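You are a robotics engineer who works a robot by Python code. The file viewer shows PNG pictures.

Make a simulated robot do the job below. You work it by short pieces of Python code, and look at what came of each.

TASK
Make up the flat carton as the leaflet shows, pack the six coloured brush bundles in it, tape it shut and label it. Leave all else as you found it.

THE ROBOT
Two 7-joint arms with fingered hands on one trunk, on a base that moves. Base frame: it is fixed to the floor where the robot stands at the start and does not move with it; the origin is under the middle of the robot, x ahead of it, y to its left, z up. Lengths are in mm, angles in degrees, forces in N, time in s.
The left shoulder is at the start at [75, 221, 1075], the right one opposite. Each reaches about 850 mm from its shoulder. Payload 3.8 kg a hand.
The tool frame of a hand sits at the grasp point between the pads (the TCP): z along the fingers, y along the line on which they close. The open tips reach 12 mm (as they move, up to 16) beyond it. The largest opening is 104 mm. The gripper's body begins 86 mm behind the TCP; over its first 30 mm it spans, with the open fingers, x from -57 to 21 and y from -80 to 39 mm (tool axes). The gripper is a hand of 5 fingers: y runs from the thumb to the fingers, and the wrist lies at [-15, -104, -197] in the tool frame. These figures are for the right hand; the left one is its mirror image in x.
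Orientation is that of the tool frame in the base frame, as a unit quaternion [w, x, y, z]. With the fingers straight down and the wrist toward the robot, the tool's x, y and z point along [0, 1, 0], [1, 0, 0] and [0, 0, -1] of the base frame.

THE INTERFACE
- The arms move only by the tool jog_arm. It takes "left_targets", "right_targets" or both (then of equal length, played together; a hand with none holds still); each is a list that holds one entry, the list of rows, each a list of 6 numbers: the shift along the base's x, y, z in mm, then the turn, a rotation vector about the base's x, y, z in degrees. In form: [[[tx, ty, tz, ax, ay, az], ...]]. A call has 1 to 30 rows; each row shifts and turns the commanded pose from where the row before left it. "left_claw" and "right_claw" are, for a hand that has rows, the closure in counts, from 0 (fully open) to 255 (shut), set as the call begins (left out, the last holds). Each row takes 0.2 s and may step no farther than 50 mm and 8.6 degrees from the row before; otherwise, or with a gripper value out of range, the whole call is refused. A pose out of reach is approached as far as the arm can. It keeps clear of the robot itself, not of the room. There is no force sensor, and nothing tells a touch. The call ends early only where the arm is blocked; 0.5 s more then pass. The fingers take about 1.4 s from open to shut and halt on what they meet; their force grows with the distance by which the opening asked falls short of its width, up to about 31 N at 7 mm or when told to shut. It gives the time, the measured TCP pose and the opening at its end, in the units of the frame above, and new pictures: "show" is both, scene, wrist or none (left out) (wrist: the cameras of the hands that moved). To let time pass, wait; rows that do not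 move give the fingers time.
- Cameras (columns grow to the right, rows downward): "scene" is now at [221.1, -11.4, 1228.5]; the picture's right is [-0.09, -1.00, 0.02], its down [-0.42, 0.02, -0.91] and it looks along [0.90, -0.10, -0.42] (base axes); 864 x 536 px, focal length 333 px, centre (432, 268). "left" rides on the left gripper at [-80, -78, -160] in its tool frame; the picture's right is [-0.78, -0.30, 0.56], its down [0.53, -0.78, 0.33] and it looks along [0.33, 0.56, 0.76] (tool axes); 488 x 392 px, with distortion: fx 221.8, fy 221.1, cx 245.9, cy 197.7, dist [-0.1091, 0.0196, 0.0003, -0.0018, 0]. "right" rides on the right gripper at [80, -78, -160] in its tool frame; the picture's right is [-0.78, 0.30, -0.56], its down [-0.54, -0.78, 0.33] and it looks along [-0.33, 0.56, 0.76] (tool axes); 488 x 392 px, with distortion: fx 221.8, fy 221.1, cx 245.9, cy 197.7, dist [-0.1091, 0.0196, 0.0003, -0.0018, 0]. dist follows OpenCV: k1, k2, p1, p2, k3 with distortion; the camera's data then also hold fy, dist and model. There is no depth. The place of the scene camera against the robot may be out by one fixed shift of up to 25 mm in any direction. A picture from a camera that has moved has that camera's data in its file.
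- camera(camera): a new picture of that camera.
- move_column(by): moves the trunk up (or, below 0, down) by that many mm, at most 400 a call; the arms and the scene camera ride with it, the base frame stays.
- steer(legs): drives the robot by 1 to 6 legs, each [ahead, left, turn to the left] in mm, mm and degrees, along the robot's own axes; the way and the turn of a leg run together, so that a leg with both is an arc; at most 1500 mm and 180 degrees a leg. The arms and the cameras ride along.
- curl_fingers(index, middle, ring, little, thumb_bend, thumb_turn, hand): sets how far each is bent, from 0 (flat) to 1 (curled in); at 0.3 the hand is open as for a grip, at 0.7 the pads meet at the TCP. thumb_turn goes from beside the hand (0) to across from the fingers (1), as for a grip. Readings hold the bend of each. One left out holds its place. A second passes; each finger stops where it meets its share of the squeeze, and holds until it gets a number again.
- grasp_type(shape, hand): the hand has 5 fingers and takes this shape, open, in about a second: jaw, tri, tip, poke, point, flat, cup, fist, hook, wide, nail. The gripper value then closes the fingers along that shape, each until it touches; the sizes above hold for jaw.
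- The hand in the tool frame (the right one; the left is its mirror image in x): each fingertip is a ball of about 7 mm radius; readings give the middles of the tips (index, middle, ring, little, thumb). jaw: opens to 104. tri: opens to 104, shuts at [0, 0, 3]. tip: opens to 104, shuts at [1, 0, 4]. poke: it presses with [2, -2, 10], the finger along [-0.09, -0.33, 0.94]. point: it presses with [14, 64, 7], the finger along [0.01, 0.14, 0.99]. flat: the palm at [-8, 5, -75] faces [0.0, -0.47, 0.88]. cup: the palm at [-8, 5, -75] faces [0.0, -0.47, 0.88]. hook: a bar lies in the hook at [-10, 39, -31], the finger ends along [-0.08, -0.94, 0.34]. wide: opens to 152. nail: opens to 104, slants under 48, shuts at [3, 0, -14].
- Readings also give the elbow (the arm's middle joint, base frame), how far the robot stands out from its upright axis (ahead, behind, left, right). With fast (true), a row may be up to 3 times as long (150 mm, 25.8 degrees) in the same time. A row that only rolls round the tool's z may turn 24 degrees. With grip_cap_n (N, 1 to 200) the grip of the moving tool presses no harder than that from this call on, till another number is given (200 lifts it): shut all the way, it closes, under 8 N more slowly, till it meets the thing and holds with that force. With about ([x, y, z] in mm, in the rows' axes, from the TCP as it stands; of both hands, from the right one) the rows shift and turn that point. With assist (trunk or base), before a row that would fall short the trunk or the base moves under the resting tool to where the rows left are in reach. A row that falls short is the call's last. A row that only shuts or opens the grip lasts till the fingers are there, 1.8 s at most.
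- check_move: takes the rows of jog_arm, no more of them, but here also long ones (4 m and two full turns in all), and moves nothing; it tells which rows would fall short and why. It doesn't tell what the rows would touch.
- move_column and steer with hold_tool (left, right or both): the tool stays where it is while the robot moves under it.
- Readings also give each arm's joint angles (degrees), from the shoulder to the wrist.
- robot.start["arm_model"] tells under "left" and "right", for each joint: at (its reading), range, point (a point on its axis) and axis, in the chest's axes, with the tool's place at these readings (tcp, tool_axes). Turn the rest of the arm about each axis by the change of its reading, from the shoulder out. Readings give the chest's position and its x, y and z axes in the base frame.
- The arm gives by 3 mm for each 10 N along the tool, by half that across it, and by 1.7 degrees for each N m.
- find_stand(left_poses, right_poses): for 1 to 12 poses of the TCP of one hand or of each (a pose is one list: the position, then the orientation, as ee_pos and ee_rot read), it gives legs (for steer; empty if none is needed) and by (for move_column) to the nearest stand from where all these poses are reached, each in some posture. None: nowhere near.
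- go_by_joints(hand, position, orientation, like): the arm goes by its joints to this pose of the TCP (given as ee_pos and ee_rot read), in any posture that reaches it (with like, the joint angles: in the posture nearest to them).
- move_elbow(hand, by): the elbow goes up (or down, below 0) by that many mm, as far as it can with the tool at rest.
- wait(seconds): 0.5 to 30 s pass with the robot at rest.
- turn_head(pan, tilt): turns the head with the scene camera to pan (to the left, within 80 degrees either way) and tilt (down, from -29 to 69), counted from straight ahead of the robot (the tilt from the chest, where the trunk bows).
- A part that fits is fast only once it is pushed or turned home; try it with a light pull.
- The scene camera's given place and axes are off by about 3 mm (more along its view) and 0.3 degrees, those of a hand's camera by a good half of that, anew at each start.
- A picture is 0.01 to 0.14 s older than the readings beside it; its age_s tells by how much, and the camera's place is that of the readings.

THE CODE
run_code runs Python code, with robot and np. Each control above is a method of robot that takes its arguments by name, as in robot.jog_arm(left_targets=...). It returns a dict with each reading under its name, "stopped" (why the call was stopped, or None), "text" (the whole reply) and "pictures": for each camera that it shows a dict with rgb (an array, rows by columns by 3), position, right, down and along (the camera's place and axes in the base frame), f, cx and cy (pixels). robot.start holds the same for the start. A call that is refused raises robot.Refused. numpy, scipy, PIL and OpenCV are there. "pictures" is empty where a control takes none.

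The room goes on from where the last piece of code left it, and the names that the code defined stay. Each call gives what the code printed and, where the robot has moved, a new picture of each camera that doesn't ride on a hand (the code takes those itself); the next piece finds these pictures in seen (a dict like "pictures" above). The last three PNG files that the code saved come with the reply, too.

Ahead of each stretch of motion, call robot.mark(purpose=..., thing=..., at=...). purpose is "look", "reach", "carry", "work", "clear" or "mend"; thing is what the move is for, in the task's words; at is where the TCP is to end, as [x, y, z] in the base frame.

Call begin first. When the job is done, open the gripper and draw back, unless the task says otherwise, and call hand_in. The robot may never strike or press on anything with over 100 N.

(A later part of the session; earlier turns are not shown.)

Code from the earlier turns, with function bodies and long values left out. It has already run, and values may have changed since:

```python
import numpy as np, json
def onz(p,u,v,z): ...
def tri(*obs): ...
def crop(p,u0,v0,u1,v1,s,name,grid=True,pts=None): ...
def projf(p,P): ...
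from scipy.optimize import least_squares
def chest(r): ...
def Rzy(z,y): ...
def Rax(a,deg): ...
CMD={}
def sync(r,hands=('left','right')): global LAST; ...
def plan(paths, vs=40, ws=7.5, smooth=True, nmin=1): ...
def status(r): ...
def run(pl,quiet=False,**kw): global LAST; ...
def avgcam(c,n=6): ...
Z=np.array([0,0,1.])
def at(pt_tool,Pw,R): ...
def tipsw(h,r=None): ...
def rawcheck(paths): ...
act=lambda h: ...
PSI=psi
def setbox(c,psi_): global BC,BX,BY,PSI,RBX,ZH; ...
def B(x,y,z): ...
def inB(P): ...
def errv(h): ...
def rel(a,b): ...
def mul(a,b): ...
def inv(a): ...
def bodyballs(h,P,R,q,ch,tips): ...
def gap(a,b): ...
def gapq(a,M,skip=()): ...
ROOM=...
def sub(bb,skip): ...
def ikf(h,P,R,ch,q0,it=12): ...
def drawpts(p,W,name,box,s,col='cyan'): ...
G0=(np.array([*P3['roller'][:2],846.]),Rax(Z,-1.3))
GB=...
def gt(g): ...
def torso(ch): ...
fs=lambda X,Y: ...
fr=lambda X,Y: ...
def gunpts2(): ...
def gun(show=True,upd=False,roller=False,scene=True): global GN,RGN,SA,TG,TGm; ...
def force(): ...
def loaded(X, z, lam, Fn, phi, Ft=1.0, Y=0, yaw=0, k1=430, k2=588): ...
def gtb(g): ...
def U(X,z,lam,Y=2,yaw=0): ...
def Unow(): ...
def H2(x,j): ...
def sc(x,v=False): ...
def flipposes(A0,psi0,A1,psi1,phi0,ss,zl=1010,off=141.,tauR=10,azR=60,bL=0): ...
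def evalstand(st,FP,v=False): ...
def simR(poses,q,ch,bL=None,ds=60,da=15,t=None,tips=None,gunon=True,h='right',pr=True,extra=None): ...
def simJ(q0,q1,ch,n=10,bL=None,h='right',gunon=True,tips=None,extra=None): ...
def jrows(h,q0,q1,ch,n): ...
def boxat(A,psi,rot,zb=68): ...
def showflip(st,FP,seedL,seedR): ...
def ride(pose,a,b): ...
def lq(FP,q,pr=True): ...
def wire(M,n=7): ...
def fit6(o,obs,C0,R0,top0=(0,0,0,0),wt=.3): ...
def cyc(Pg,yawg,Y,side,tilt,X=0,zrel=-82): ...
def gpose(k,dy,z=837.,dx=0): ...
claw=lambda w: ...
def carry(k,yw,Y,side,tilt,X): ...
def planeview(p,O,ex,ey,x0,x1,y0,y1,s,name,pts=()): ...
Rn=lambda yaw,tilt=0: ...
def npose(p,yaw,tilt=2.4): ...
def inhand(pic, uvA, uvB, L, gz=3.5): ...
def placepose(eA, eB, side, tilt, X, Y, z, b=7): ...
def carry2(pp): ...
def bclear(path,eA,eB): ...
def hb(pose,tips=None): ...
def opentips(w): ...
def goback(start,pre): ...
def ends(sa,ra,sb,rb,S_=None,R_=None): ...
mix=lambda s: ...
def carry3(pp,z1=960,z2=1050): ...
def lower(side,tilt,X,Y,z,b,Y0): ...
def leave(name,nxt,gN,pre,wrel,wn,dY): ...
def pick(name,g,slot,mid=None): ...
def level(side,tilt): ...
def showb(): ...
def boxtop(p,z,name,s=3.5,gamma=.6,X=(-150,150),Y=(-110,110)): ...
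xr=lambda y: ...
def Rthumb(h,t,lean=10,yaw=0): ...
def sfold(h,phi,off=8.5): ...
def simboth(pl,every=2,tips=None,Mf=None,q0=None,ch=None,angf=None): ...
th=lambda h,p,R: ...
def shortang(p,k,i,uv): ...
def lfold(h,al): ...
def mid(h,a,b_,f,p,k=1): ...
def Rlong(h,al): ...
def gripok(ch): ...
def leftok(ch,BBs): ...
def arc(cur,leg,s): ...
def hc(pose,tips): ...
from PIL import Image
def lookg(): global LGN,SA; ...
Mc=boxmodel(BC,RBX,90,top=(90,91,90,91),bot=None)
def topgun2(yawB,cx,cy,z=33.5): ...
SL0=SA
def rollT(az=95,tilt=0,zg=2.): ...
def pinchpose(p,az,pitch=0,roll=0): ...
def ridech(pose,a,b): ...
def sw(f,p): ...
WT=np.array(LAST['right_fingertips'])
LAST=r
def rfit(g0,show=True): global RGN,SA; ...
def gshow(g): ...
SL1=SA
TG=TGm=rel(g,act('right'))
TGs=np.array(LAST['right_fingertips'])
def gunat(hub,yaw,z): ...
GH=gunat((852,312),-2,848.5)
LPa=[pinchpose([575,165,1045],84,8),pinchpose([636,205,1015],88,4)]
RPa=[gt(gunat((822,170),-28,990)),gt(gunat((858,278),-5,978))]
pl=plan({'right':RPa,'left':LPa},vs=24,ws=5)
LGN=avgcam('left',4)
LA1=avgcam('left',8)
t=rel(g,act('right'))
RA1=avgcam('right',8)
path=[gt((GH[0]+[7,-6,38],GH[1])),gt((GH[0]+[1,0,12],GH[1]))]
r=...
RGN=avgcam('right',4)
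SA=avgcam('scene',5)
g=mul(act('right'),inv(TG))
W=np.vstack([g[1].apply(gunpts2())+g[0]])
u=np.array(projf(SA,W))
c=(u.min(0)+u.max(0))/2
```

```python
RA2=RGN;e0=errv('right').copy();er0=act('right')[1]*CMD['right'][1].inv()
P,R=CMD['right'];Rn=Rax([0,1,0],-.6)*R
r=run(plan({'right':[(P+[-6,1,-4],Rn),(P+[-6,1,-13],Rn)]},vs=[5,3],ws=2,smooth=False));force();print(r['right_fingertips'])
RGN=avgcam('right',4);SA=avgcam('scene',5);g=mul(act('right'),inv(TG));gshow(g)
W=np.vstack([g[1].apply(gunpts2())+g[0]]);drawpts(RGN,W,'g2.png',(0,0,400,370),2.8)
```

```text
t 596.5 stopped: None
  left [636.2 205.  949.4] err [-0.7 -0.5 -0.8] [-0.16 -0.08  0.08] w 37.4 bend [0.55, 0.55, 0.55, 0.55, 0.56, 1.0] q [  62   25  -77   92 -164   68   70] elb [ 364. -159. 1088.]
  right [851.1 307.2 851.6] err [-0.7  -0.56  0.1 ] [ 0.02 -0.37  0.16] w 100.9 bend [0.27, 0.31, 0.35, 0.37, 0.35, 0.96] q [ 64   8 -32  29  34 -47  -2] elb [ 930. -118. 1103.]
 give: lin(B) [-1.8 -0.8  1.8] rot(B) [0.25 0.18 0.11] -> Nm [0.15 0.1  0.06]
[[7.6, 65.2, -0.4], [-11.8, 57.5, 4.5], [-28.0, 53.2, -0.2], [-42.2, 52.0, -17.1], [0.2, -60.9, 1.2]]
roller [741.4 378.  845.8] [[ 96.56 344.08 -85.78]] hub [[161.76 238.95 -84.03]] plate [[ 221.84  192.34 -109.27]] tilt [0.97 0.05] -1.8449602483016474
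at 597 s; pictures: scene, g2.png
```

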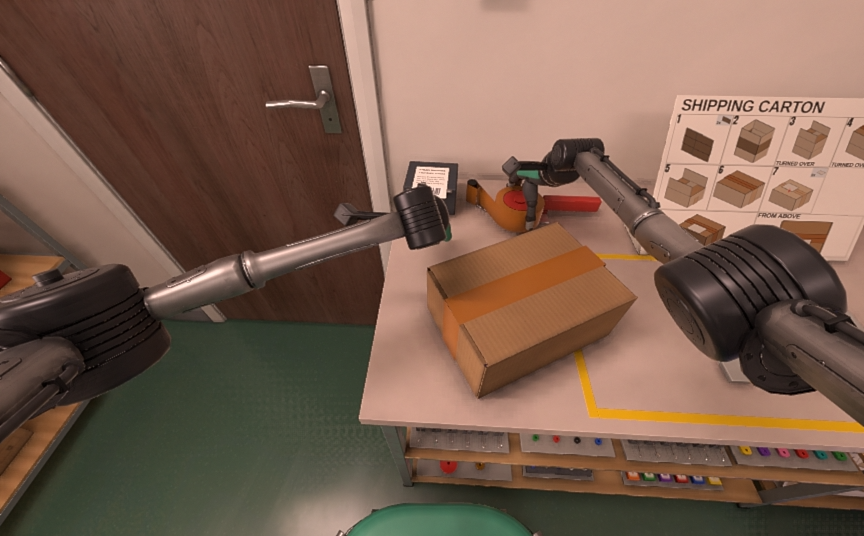

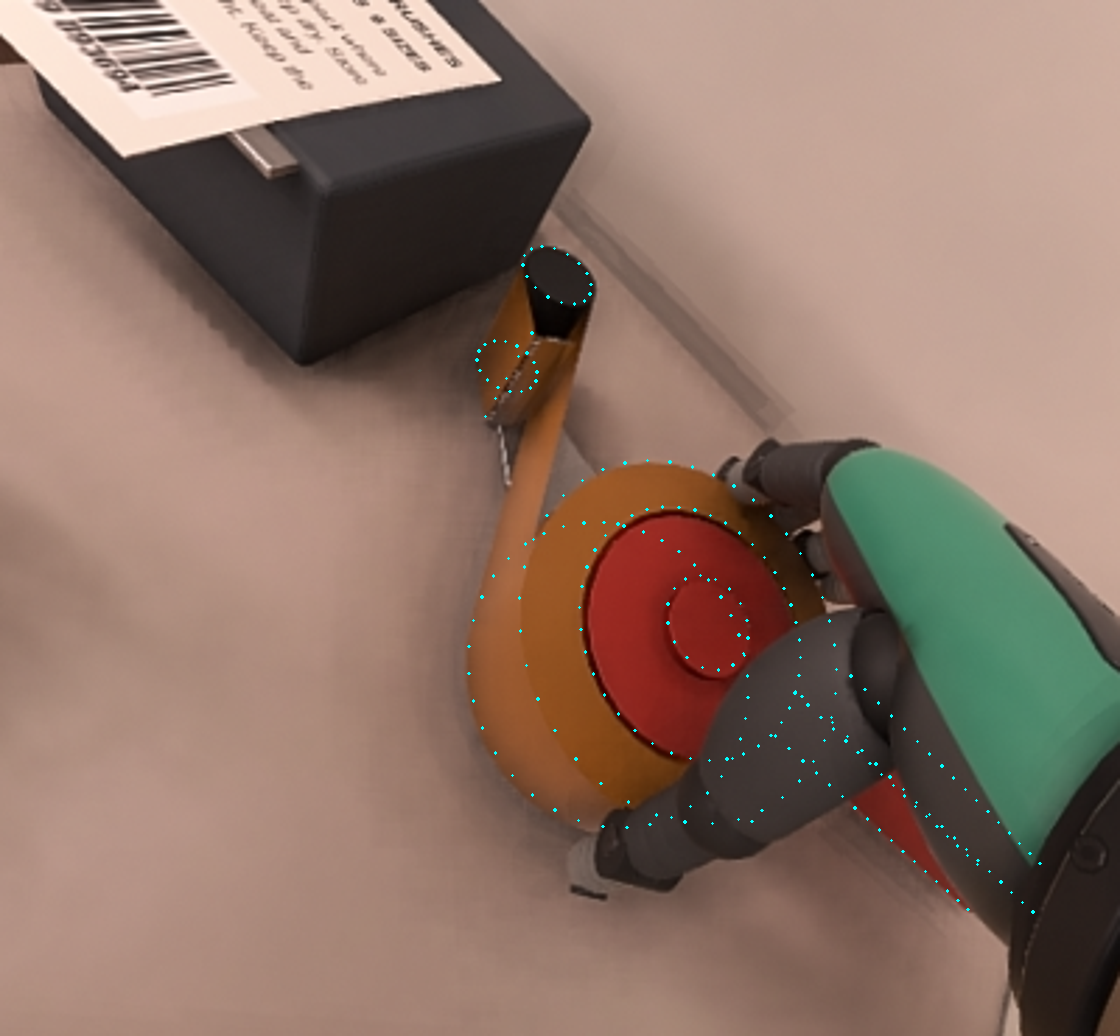

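```python
LA2=avgcam('left',8);RA3=RGN
crop(LA2,240,160,345,265,10,'l.png')
def T_(*o): 
    X,rr=tri(*[(p,u-.5,v-.5) for p,u,v in o]);return X.round(1),rr
print('NL',T_((LA1,278.3,168.3),(SL0,360.3,229.2),(SL1,411.3,231.2)))
print('FL',T_((LA1,306.3,200),(RA1,107.7,66)),T_((LA1,306.3,200),(RA1,107.7,66),(SL0,361.7,200.3)))
print('FR',T_((LA1,271.3,221.3),(RA1,148.8,104.5),(RA2,170.4,34.6)))
print('NR',T_((RA1,74.8,146.7),(RA2,39.3,64.3),(SL0,392.8,226.6),(SL1,444.6,233.5)),T_((RA1,74.8,146.7),(RA2,39.3,64.3),(RA3,125/2.8,157/2.8)))
print('lipR',T_((RA1,101.3,142.3),(RA2,250/2.8,190/2.8)),'disp FRtop',T_((RA1,112.5,143.5),(RA2,302/2.8,208/2.8)))
```

```text
NL (array([602.9, 283.2, 898.9]), [0.2, 0.4, 0.3])
FL (array([610.9, 403.3, 895.6]), [1.8, 1.8]) (array([610.8, 403.4, 896. ]), [2.2, 1.4, 0.8])
FR (array([687.9, 398.2, 895.3]), [1.1, 1.9, 0.8])
NR (array([679.9, 285. , 893.4]), [1.6, 0.7, 0.6, 1.3]) (array([676.5, 287.1, 889.9]), [0.2, 0.9, 0.8])
lipR (array([687.5, 314.4, 884.9]), [0.1, 0.1]) disp FRtop (array([695.3, 324.2, 881.8]), [0.2, 0.2])
at 597 s; pictures: l.png
```

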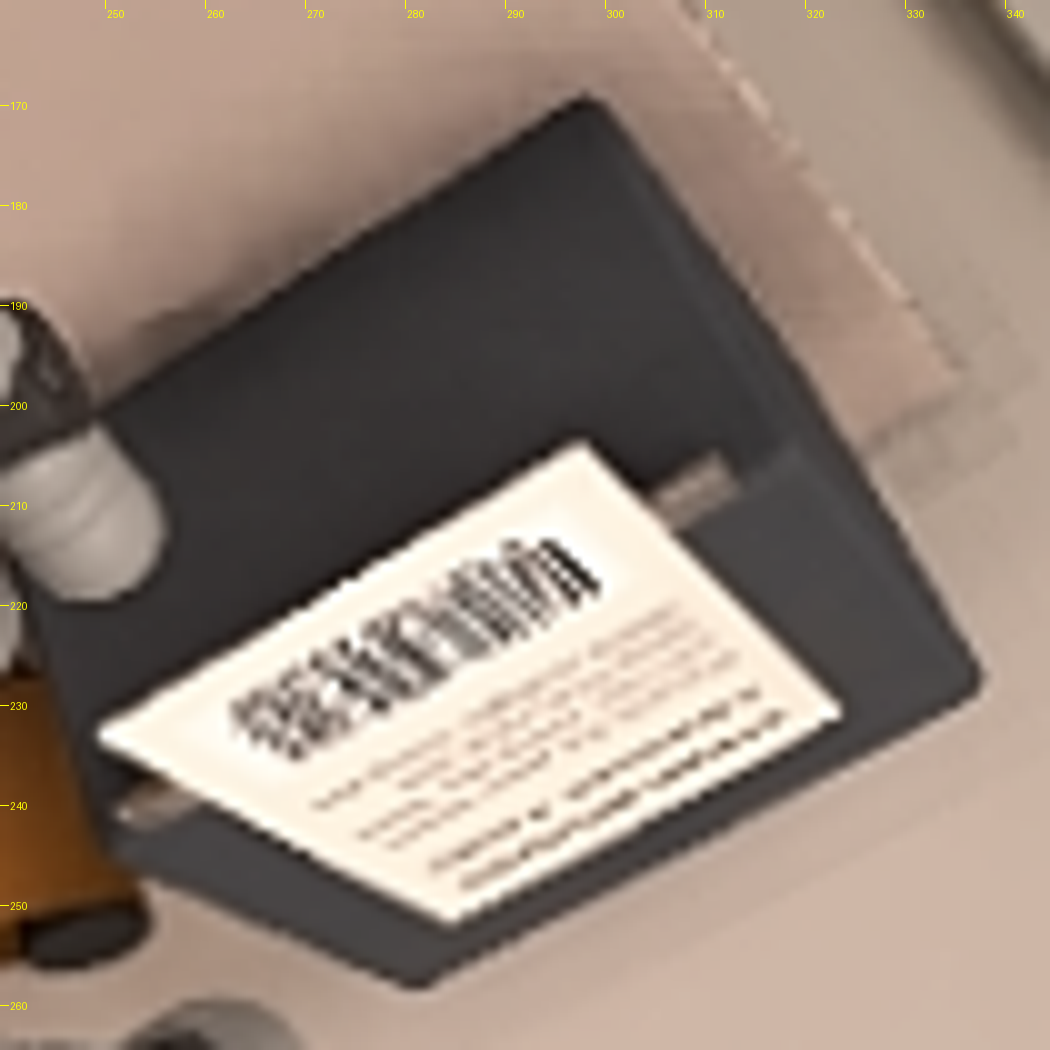

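```python
LOBS=[(0,LA1,278.3,168.3),(3,LA1,306.3,200),(2,LA1,271.3,221.3),(0,LA2,297.7,203.2),(3,LA2,324,231),(2,LA2,284.5,252.5),(1,LA2,249,232.8),
(3,RA1,107.7,66),(2,RA1,148.8,104.5),(1,RA1,74.8,146.7),(1,RA2,39.3,64.3),(2,RA2,170.4,34.6),(0,SL0,360.3,229.2),(1,SL0,392.8,226.6),(2,SL0,391.7,198),(3,SL0,361.7,200.3),(0,SL1,411.3,231.2),(1,SL1,444.6,233.5)]
def lrect(x):
    R=Rax(Z,x[3]);return np.array([[-x[4]/2,0,0],[x[4]/2,0,0],[x[4]/2,x[5],0],[-x[4]/2,x[5],0]])@R.as_matrix().T+x[:3]
def lfit(obs,x0=[641,283,896,-3,78,118]):
    s=least_squares(lambda x:np.concatenate([np.array(projf(p,lrect(x)[i][None]))[0]-[u-.5,v-.5] for i,p,u,v in obs]),x0);print(s.x,'rms',np.sqrt((s.fun**2).mean()).round(2));return s.x
LX=lfit(LOBS);LXl=lfit([o_ for o_ in LOBS if o_[1] is LA1 or o_[1] is LA2 or o_[1] is SL0 or o_[1] is SL1]);lfit([o_ for o_ in LOBS if o_[1] is LA1 or o_[1] is LA2])
for uv in[(311.5,204.7),(251,240.8)]: print('lip',Rax(Z,LX[3]).inv().apply(onz(LA2,uv[0]-.5,uv[1]-.5,LX[2]-3)-LX[:3]))
print(LAST['left_fingertips'])
SA=avgcam('scene',8);crop(SA,415,210,650,405,5,'c.png')
```

```text
[641.96 286.79 893.75  -3.46  77.23 115.77] rms 0.73
[641.83 285.95 893.48  -4.18  77.26 117.27] rms 0.43
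[642.31 286.72 892.57  -4.21  77.22 117.22] rms 0.28
lip [-50.05  23.66  -3.  ]
lip [51.47 24.78 -3.  ]
[[-6.2, 26.7, 4.5], [10.9, 26.2, 3.5], [26.5, 26.4, 0.1], [43.3, 27.7, -11.2], [-0.3, -27.2, 2.9]]
at 597 s; pictures: c.png
```

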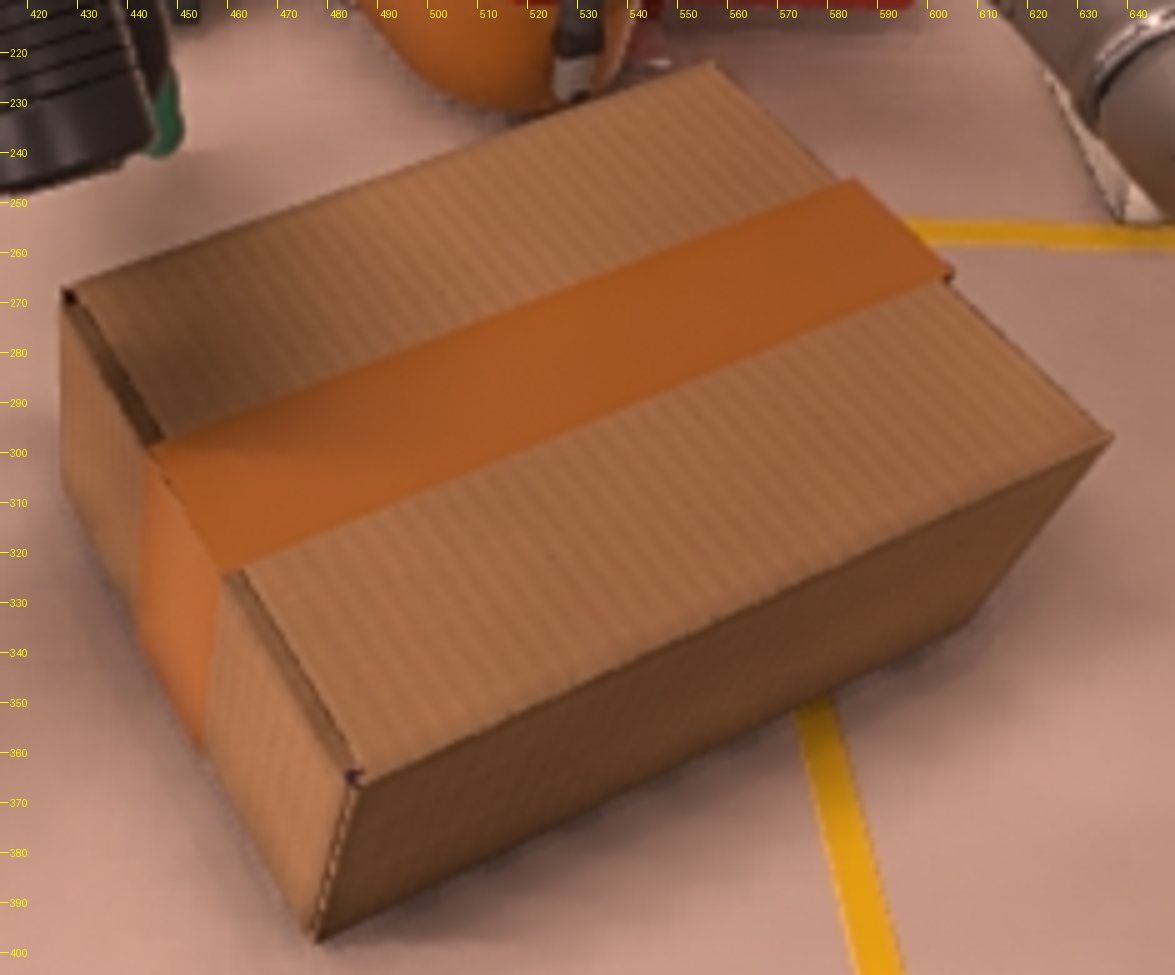

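```python
cs=np.array([onz(SA,u-.5,v-.5,ZH+4.6) for u,v in[(557.3,221.5),(637.5,296.7),(487.5,367),(429.5,267)]]);print(inB(cs).round(1))
print([inB(onz(SA,u-.5,v-.5,ZH+5))[0].round(1) for u,v in[(585.5,245),(605.5,264),(459.5,324),(444.5,299.5)]])
LX=np.array([642,286.5,893,-4,77.2,117]);LAZ=86
ld=np.array([np.cos(np.radians(LAZ)),np.sin(np.radians(LAZ)),0])
LP=pinchpose(LX[:3]+ld*8,LAZ);LPre=pinchpose(LX[:3]-ld*22,LAZ)
TCL=np.array([[-6,7,4],[11,7,4],[27,8,0],[42,10,-12],[0,-8,3.]])
def placeL(th,X1=58.5,Y=47,z=5.5,dep=109.):
    P,R=pinchpose([0,0,0],PSI,th);return B(X1,Y,z)-R.apply([0,0,dep]),R
ch=chest(LAST);ql=np.array(LAST['left_joint angles'])
for th in(22,25,28): print(th,gapq(hb(placeL(th),TCL,'left') if False else bodyballs('left',*placeL(th),ql,ch,TCL),Mc,skip=('fore','upper')),inB(placeL(th)[0]))
seq=[pinchpose([638,235,915],87,2),LPre,LP,pinchpose(LP[0]-ld*10+Z*20,LAZ),pinchpose([665,215,985],66,10),(placeL(26)[0]+Z*45,placeL(26)[1]),placeL(26)]
print(rawcheck({'left':seq}))
q=simR([act('left')]+seq,ql,ch,gunon=False,h='left',tips=TCL,ds=45,da=15)
bLp=bodyballs('left',*placeL(26),q,ch,TCL)
def pokepose(X,Y,z,az,lean):
    y=np.array([np.cos(np.radians(az)),np.sin(np.radians(az)),0]);R=Rzy(-Z,y)*Rax([1,0,0],-lean);return at(np.array([2.6,.3,3.4]),B(X,Y,z),R)
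PKT=np.array([[2.6,.3,3.4],[-11,-10,-45],[-27,-10,-48],[-42,-8,-52],[0,-45,-30.]])
for az in(116,140,165):
    for lean in(0,20):
        P,R=pokepose(52,47,14,az,lean);qq,e=ikf('right',P,R,ch,LAST['right_joint angles'],60);bb=bodyballs('right',P,R,qq,ch,PKT);print(az,lean,qq.round(),round(e,1),gap(bb,bLp),gapq(bb,ROOM),gap(sub(bb,['upper']),torso(ch))[0])
```

```text
[[ 128.2   92.     4.6]
 [ 128.7  -92.7    4.6]
 [-129.3  -94.9    4.6]
 [-126.9   88.6    4.6]]
[array([132.8,  23.5,   5. ]), array([132.3, -23.5,   5. ]), array([-132.4,  -24.7,    5. ]), array([-133.1,   21.4,    5. ])]
22 (3, 'f1', 't2') [[-42.56  47.    46.33]]
25 (11, 'f1', 't2') [[-40.29  47.    51.57]]
28 (18, 'f1', 't2') [[-37.74  47.    56.67]]
every row is in reach
[636. 205. 949.] [  67   25  -83   92 -161   66   74] 0.0 (30, 'palm', 't2') (80, 'f0', 'dispT')  237 
[637. 220. 932.] [  70   24  -89   87 -161   61   77] 0.0 (30, 'cuff', 't2') (59, 'f0', 'dispT')  240 
[638. 235. 915.] [  72   21  -95   81 -161   56   82] 0.0 (16, 'cuff', 't2') (39, 'f0', 'dispT')  241 
[640. 265. 893.] [  75   16 -103   69 -161   47   87] 0.1 (15, 'wrist', 't2') (9, 'th', 'dispT')  234 
[643. 294. 893.] [  75   11 -102   58 -157   41   83] 0.1 (26, 'wrist', 't2') (-4, 'th', 'dispT')  223 
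[642. 285. 913.] [  77   14 -102   65 -157   45   83] 0.0 (40, 'wrist', 't2') (0, 'f2', 'dispT')  233 
[650. 261. 937.] [  82   20 -102   77 -149   45   75] 0.1 (53, 'cuff', 't2') (28, 'f1', 'dispT')  247 
[657. 238. 961.] [  86   25 -103   85 -139   45   66] 0.1 (61, 'palm', 't2') (61, 'f0', 'dispT')  258 
[665. 215. 985.] [  91   29 -104   91 -128   45   56] 0.1 (64, 'f3', 't2') (94, 'f0', 'dispT')  262 
[682. 182. 994.] [  94   31 -104   97 -121   45   47] 0.0 (47, 'f3', 't2') (124, 'f0', 'dispT')  260 
[ 699.  150. 1003.] [  97   32 -105  101 -113   46   38] 0.0 (36, 'f2', 't2') (143, 'f1', 'bench')  256 
[ 716.  117. 1012.] [  99   33 -104  104 -105   48   29] 0.0 (36, 'f1', 't2') (155, 'f1', 'bench')  250 
[ 733.   84. 1021.] [ 101   32 -103  107  -98   51   20] 0.0 (47, 'f1', 't2') (166, 'f1', 'bench')  235 
[ 751.   51. 1030.] [ 103   31 -102  108  -91   54   13] 0.0 (58, 'f1', 't2') (177, 'f1', 'bench')  220 
[751.  51. 985.] [  99   30 -105  107  -96   50   14] 0.0 (13, 'f1', 't2') (132, 'f1', 'bench')  237 
116 0 [ 32.  38. -28. 112.  41. -78.  13.] 0.2 (64, 'f0', 'th') (181, 'upper', 'tray') 221
116 20 [ 16.  47. -23. 121.  34. -50.  19.] 0.0 (63, 'f0', 'th') (206, 'fore', 'tray') 219
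140 0 [ 35.  38. -26. 104.  60. -77. -15.] 0.0 (54, 'f0', 'th') (180, 'upper', 'tray') 229
140 20 [ 21.  48. -21. 110.  73. -50. -24.] 0.0 (59, 'f0', 'th') (190, 'fore', 'tray') 243
165 0 [ 42.  35. -28.  92.  74. -84. -44.] 0.0 (44, 'f0', 'th') (178, 'upper', 'tray') 232
165 20 [ 32.  40. -21.  92.  93. -71. -57.] 0.0 (54, 'f0', 'th') (172, 'fore', 'tray') 232
at 597 s; pictures: scene
```

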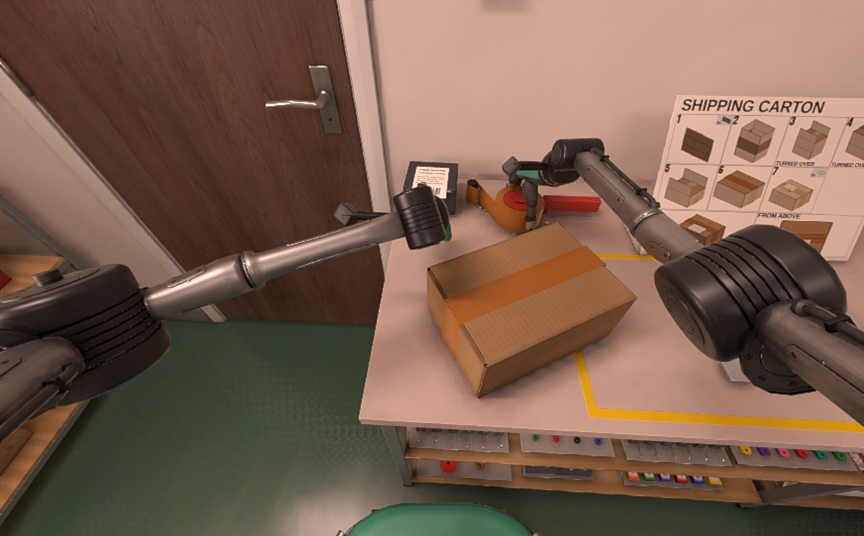

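```python
P,R=CMD['right'];GHF=mul(act('right'),inv(TG));GPB=(GHF[1].apply(GB[0])+GHF[0],GB[1],GB[2])
pr_=plan({'right':[(P+[1,-6,48],R),(P+[8,-35,105],R),(np.array([868,225,1005.]),R)]},vs=[14,26,26])['right'];pr_=[(P,R)]*4+pr_
LPre=pinchpose(LX[:3]-ld*24+[0,0,.7],LAZ,1.5)
pl_=plan({'left':[pinchpose([638,236,914],87,3),LPre]},vs=[14,8],nmin=len(pr_))['left'];print(len(pr_),len(pl_))
pl={'right':pr_+[pr_[-1]]*(len(pl_)-len(pr_)),'left':pl_}
print([(gap(hb(p,WT),GPB)[0],gapq(hb(p,WT),{**Mc,**ROOM})[0]) for p in pr_[3:]]);txt=rawcheck(pl);print(txt);assert 'every row' in txt
robot.mark(purpose='clear',thing='tape gun',at=pr_[-1][0].round().tolist())
r=run({h:pl[h][:4] for h in pl},right_claw=12,left_claw=185);print(r['right_fingertips'])
assert r['right_gripper_width']>128
robot.mark(purpose='reach',thing='label',at=LP[0].round().tolist())
r=run({h:pl[h][4:] for h in pl})
LA3=avgcam('left',6);RA4=avgcam('right',6);SA=avgcam('scene',4)
W=np.vstack([lrect(LX),tipsw('left')]);drawpts(LA3,W,'l.png',(200,170,380,320),6.5);drawpts(RA4,np.vstack([W,G0[1].apply(gunpts2())+G0[0]]),'r.png',(0,0,400,300),3)
```

```text
13 13
[(17, 49), (20, 48), (26, 47), (35, 45), (48, 41), (66, 35), (87, 34), (106, 43), (125, 59), (141, 75)]
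every row is in reach
t 598.5 stopped: None
  left [635.  227.9 920.8] err [-2.59  0.36 -1.91] [-0.19 -0.44  0.33] w 29.5 bend [0.59, 0.59, 0.59, 0.59, 0.58, 1.0] q [  64   22  -82   83 -164   60   73] elb [ 376. -152. 1087.]
  right [851.8 307.2 849.6] err [ 0.   -0.56 -1.9 ] [-0.09 -0.39  0.27] w 145.6 bend [0.17, 0.18, 0.15, 0.02, 0.0, 1.0] q [ 64   8 -32  29  34 -47  -2] elb [ 925. -117. 1104.]
[[5.6, 78.8, -12.2], [-10.9, 80.4, -10.3], [-28.1, 79.6, -14.3], [-45.5, 75.3, -35.5], [0.0, -82.0, -12.3]]
t 600.9 stopped: None
  left [638.9 263.5 892.5] err [-1.43  0.94 -1.2 ] [ 0.28 -0.14  0.52] w 29.5 bend [0.59, 0.59, 0.59, 0.59, 0.58, 1.0] q [  66   16  -88   69 -165   50   76] elb [ 405. -140. 1092.]
  right [ 869.9  226.5 1003.6] err [ 1.9  1.5 -1.4] [-0.09 -0.39  0.27] w 144.4 bend [0.17, 0.18, 0.15, 0.02, 0.0, 1.0] q [ 53  26 -27  82  34 -80  13] elb [1018. -162. 1070.]
at 601 s; pictures: scene, l.png, r.png
```

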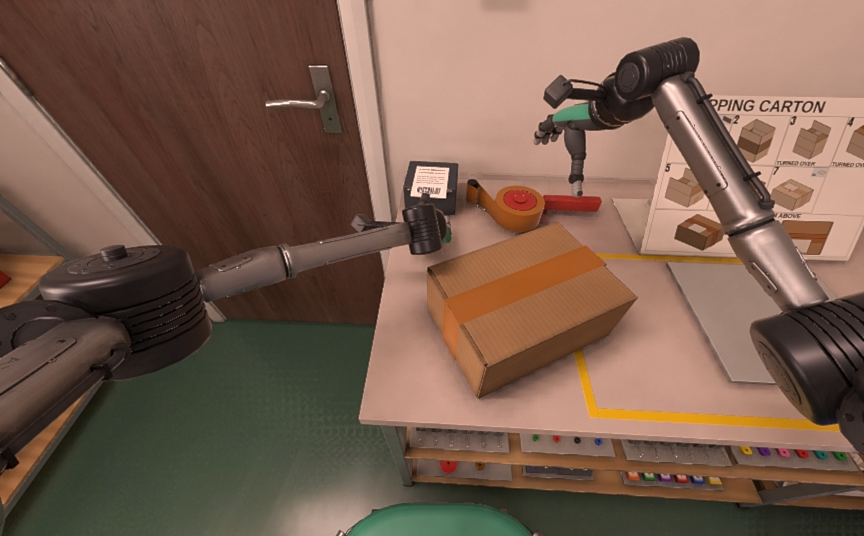

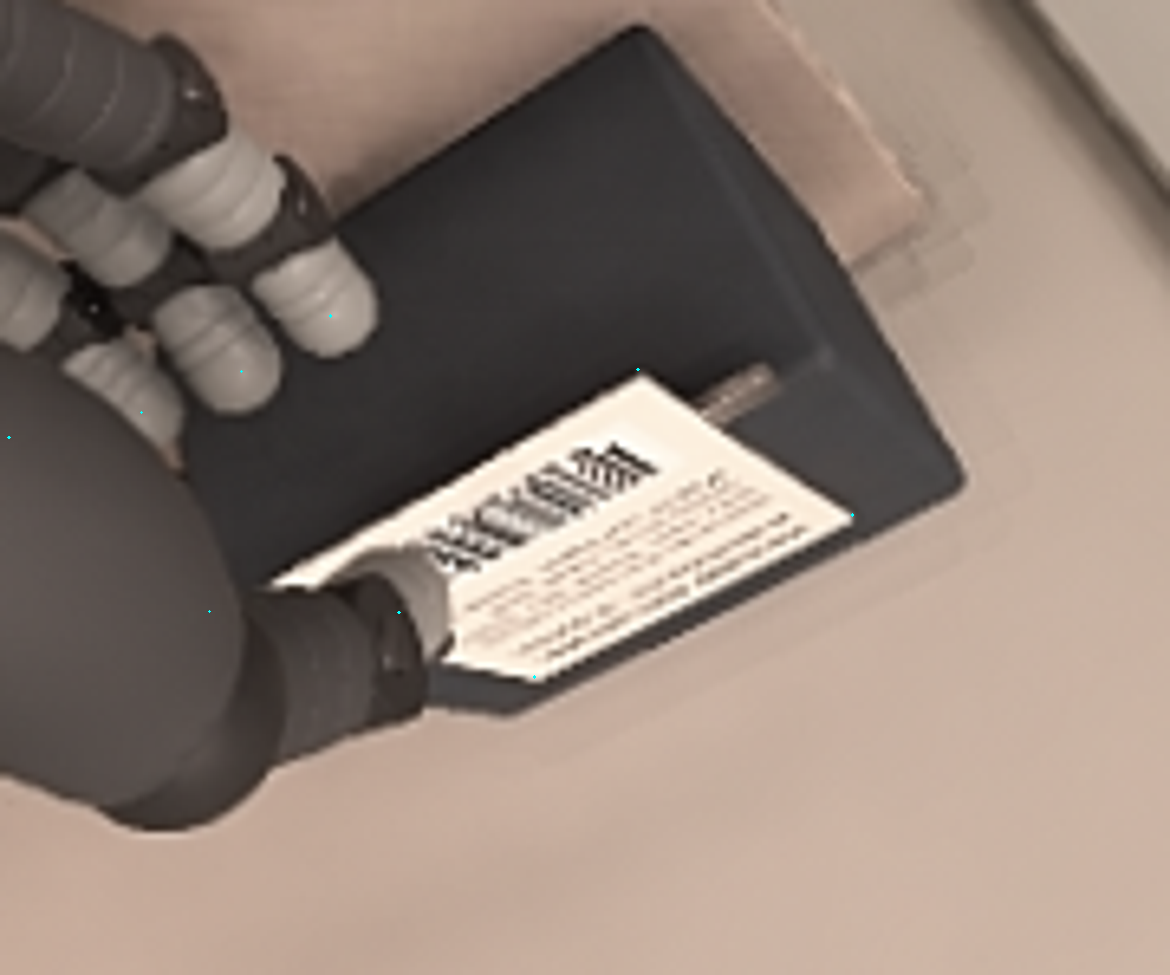

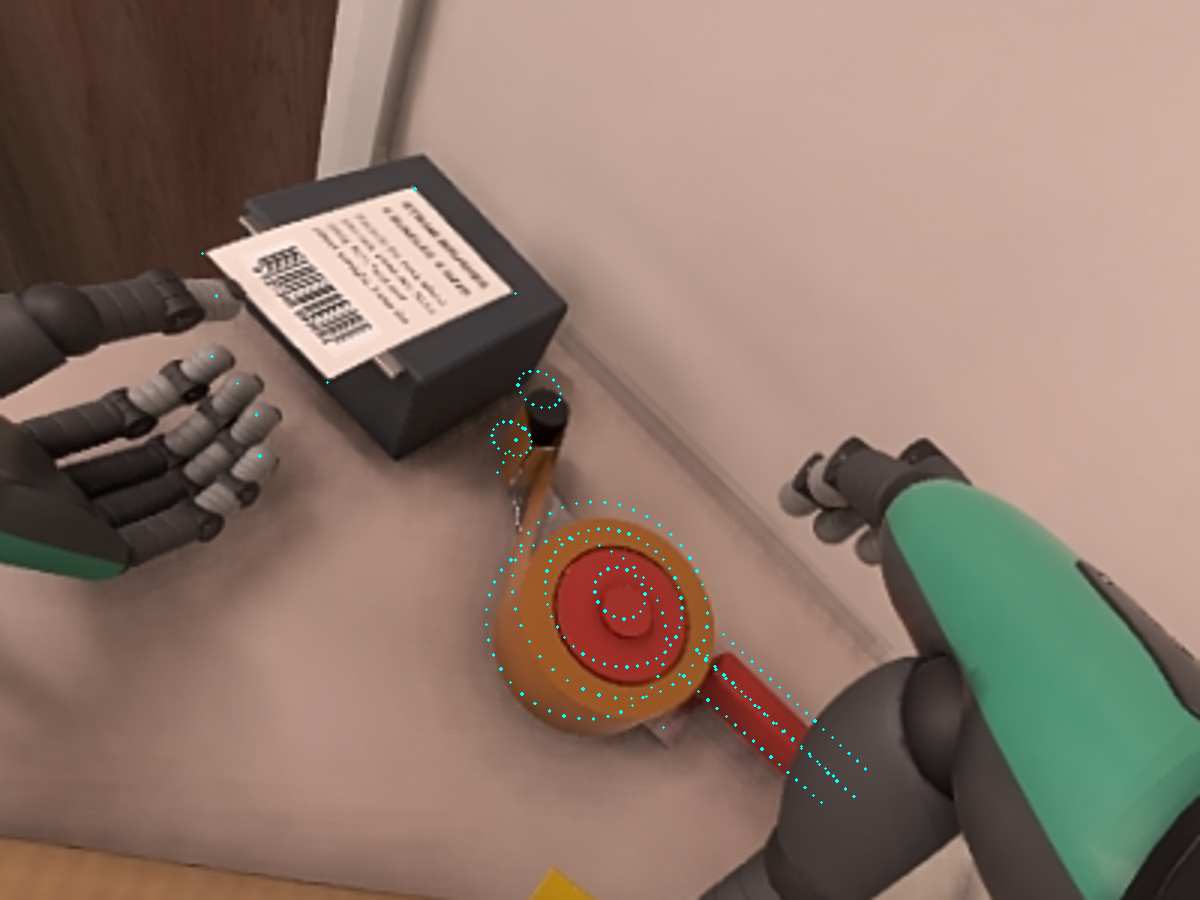

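```python
ev=errv('left');LP=pinchpose(LX[:3]+ld*8.5+[0,0,.7],LAZ)
tg=(LP[0]-ev*.7,LP[1]);print(rawcheck({'left':[tg]}))
r=run(plan({'left':[tg]},vs=9),left_claw=200,quiet=True)
print('tips rel label',Rax(Z,-4).inv().apply(tipsw('left')-LX[:3]).round(1).tolist())
tp_=Rax(Z,-4).inv().apply(tipsw('left')-LX[:3]);assert not r['stopped'] and tp_[:,1].max()<15.5 and abs(tp_[[0,4],2].mean())<3.5
r=robot.jog_arm(left_targets=[[[0,0,0,0,0,0]]],left_claw=255,grip_cap_n=14);LAST=r;status(r);print(r['left_fingertips'])
LA4=avgcam('left',6);RA5=avgcam('right',6)
W=np.vstack([lrect(LX),tipsw('left')]);drawpts(LA4,W,'l.png',(200,170,380,320),6.5);drawpts(RA5,W,'r.png',(0,30,200,200),6)
```

```text
every row is in reach
tips rel label [[-5.9, 10.8, -17.4], [10.6, 11.6, -17.0], [26.9, 7.1, -18.1], [41.9, -4.9, -19.9], [0.7, 10.0, 20.3]]
t 603.7 stopped: None
  left [642.1 293.1 893.6] err [-1.49 -1.22 -0.94] [ 0.16 -0.01  0.27] w 0.0 bend [0.71, 0.7, 0.71, 0.71, 0.7, 1.0] q [  68   12  -89   59 -163   44   75] elb [ 427. -131. 1100.]
  right [ 869.9  226.1 1003.8] err [ 1.9  1.1 -1.2] [-0.09 -0.39  0.27] w 144.4 bend [0.17, 0.18, 0.15, 0.02, 0.0, 1.0] q [ 53  26 -27  82  34 -80  13] elb [1018. -162. 1070.]
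[[-5.9, 4.1, 4.4], [11.4, 3.9, 4.8], [26.8, 0.4, 0.8], [42.6, 1.4, -11.5], [0.1, -6.9, 2.4]]
at 604 s; pictures: scene, l.png, r.png
```

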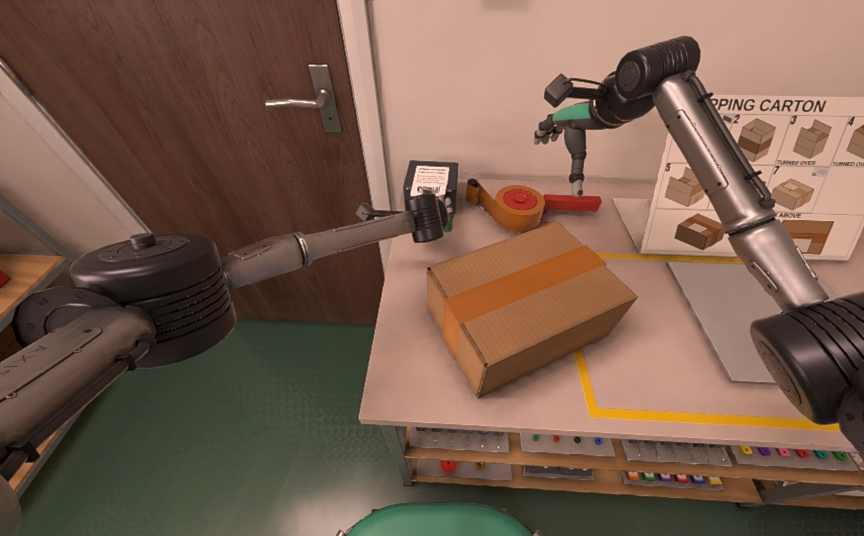

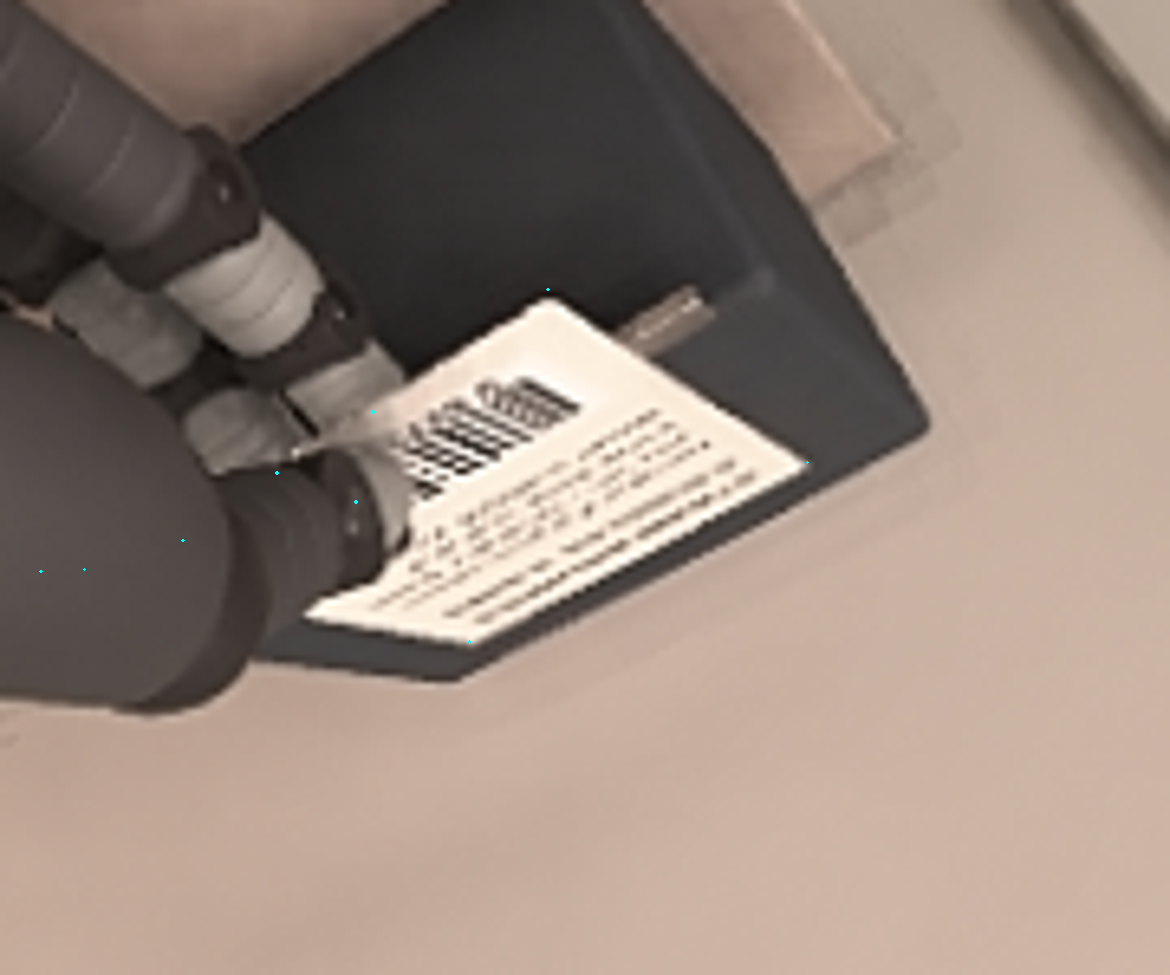

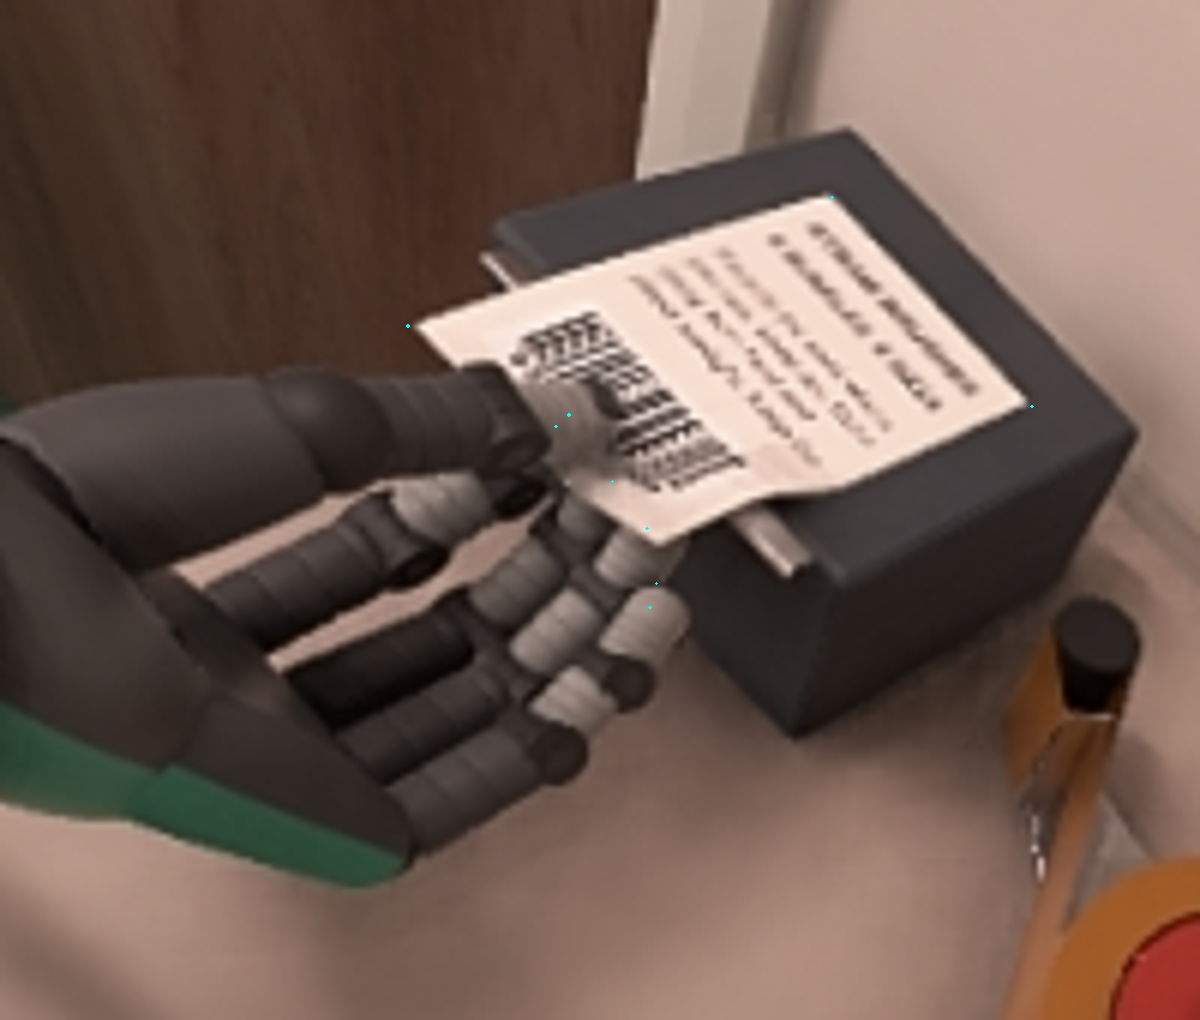

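```python
LPc=CMD['left'][0].copy()
def peel(back,up,pitch): return pinchpose(LPc+ld*back+Z*up,LAZ,pitch)
path=[peel(1,9,7),peel(3,22,15)];print(rawcheck({'left':path+[peel(15,70,26)]}))
robot.mark(purpose='work',thing='label (peel it off)',at=peel(15,70,26)[0].round().tolist())
r=run(plan({'left':path},vs=5,ws=3));print(r['left_fingertips'])
def looklab():
    global LGN,RGN
    LGN=avgcam('left',5);RGN=avgcam('right',5)
    W=np.vstack([lrect(LX),tipsw('left')]);drawpts(LGN,W,'l.png',(180,130,400,320),5.5);drawpts(RGN,W,'r.png',(0,0,200,200),5.5)
looklab()
```

```text
every row is in reach
t 605.1 stopped: None
  left [644.2 296.5 916.2] err [ 0.4  -0.81 -0.34] [-0.05 -0.23  0.35] w 0.0 bend [0.71, 0.71, 0.72, 0.72, 0.71, 1.0] q [  75    9  -87   54 -135   53   53] elb [ 446. -120. 1134.]
  right [ 869.9  225.1 1003.2] err [ 1.9  0.1 -1.8] [-0.09 -0.39  0.27] w 144.4 bend [0.17, 0.18, 0.15, 0.02, 0.0, 1.0] q [ 53  26 -27  82  34 -80  13] elb [1018. -158. 1068.]
[[-5.2, 5.1, 4.1], [11.8, 2.6, 4.1], [26.7, -1.2, 1.3], [42.6, 1.4, -11.5], [-1.5, -6.6, 2.3]]
at 605 s; pictures: scene, l.png, r.png
```

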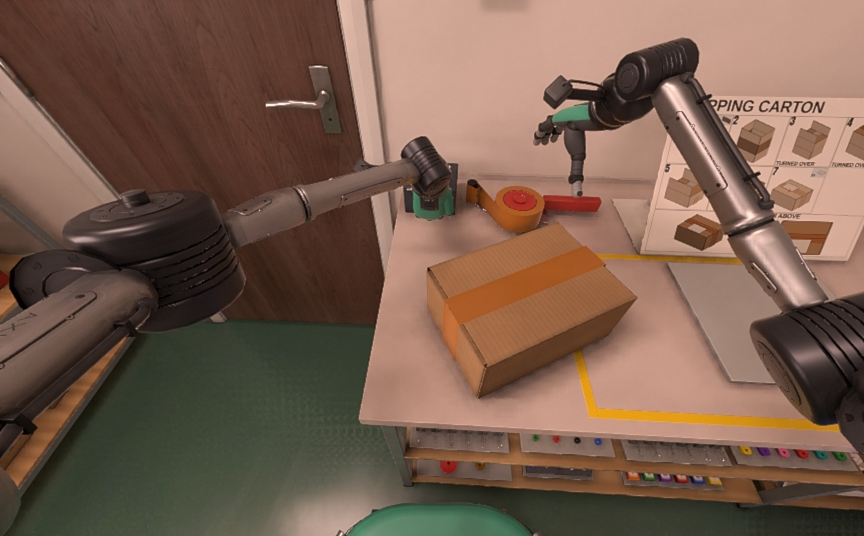

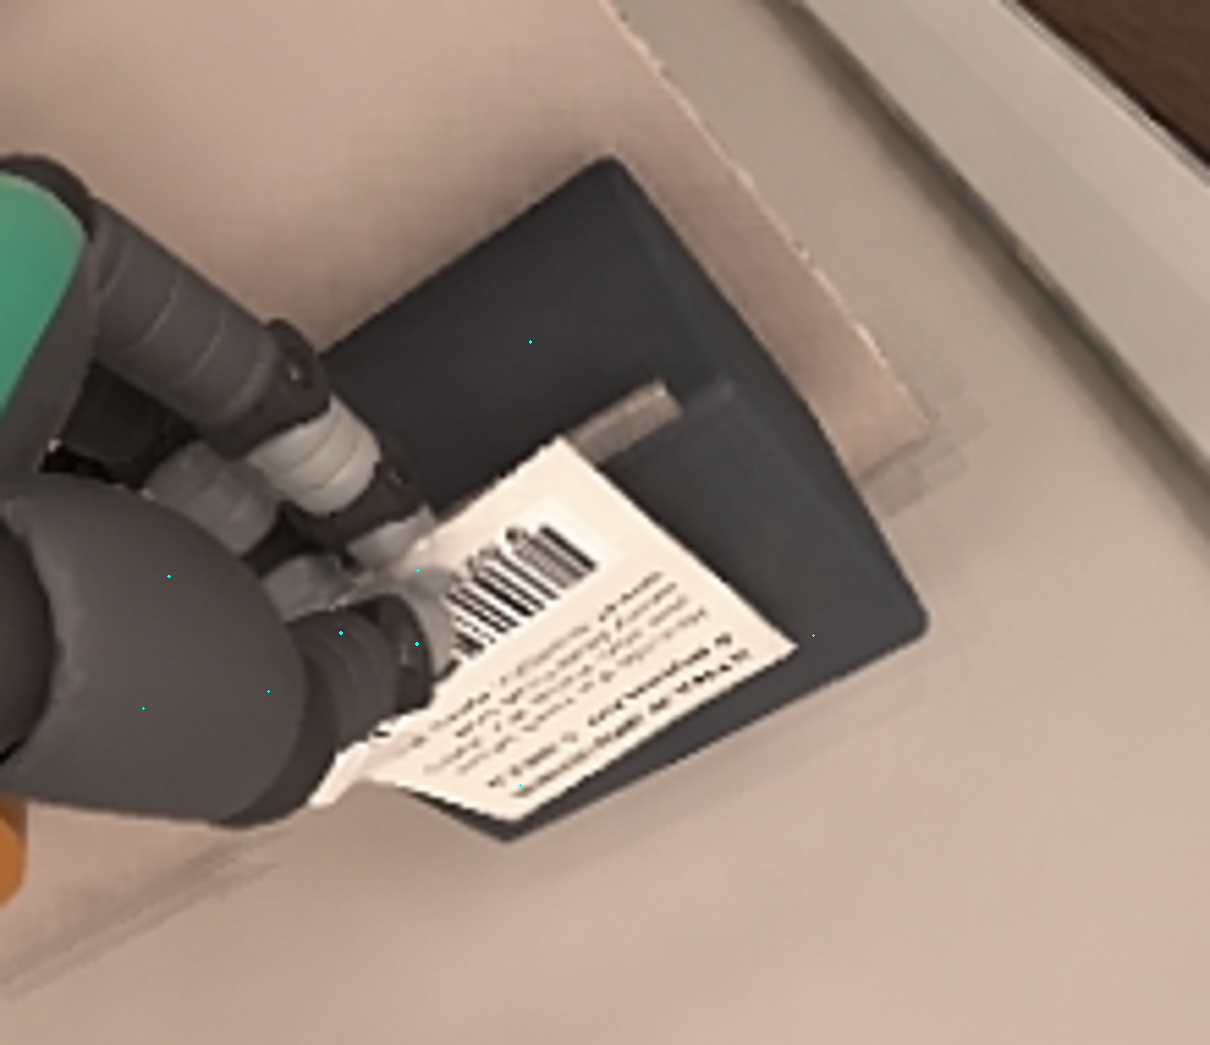

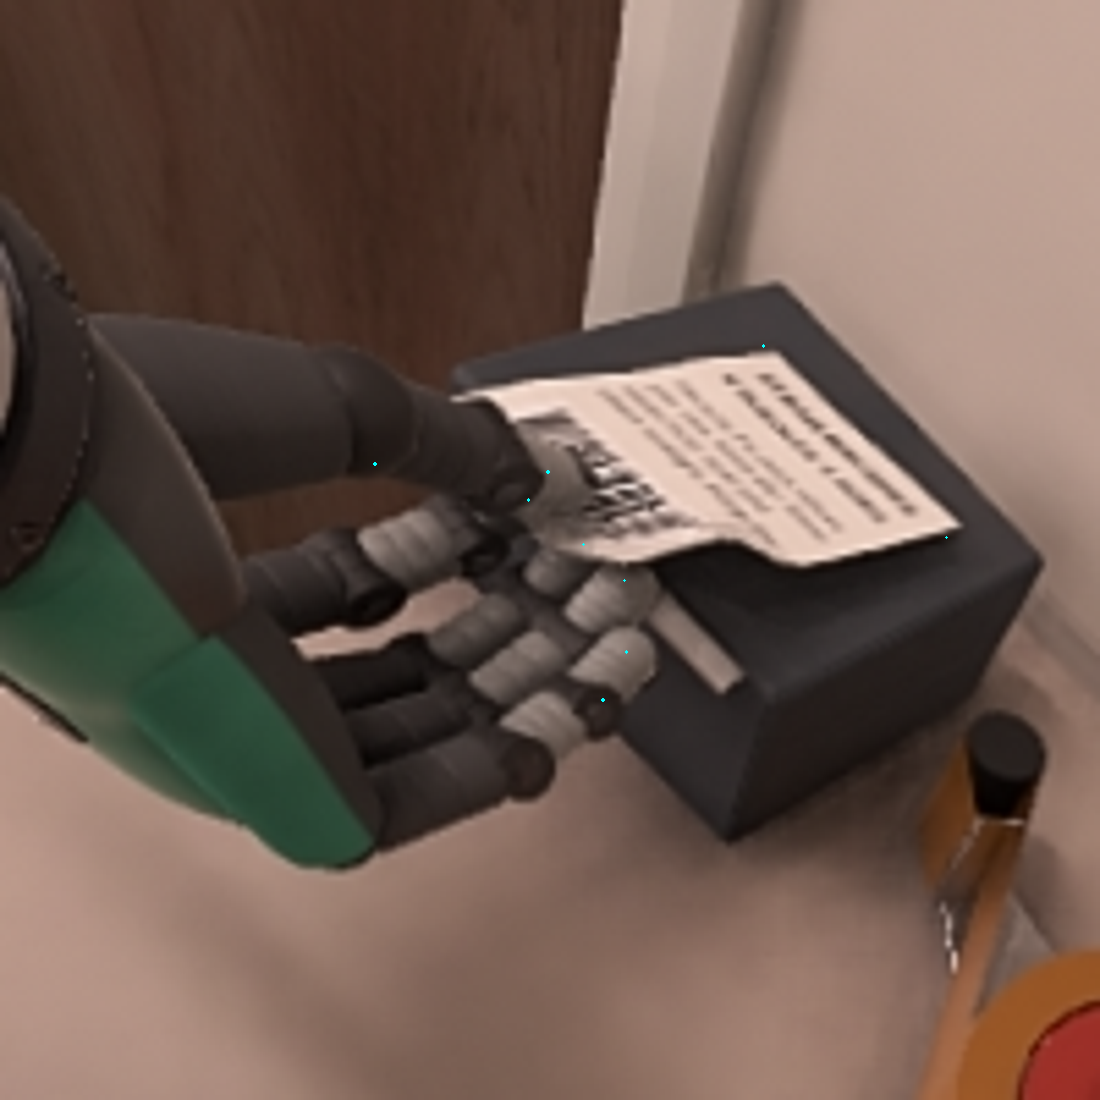

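```python
a=act('left')
for nm,l_,r_ in[('NL',(281.8,209.5),(82.2,72.4)),('NR',(236.7,276),(110.4,102.2)),('FR',(273.3,279.1),(174.9,96)),('FL',(325.1,247.6),(141.8,63.6))]:
    X,rr=T_((LGN,*l_),(RGN,*r_));print(nm,X,rr,'tool',a[1].inv().apply(X-a[0]).round(1))
RG_=avgcam('right',12);crop(RG_,70,50,190,130,10,'r.png');LG_=avgcam('left',12);crop(LG_,225,195,335,290,11,'l.png')
```

```text
NL [607.9 303.6 905.6] [4.5, 4.5] tool [-36.7   8.9   7.3]
NR [669.7 294.6 933.2] [7.5, 7.5] tool [ 25.6 -16.2  -4.6]
FR [692.1 399.5 900.8] [0.2, 0.2] tool [ 41.2 -12.4 106.3]
FL [615.8 407.7 893.5] [1.0, 1.0] tool [-35.5  -6.5 111.3]
at 605 s; pictures: r.png, l.png
```

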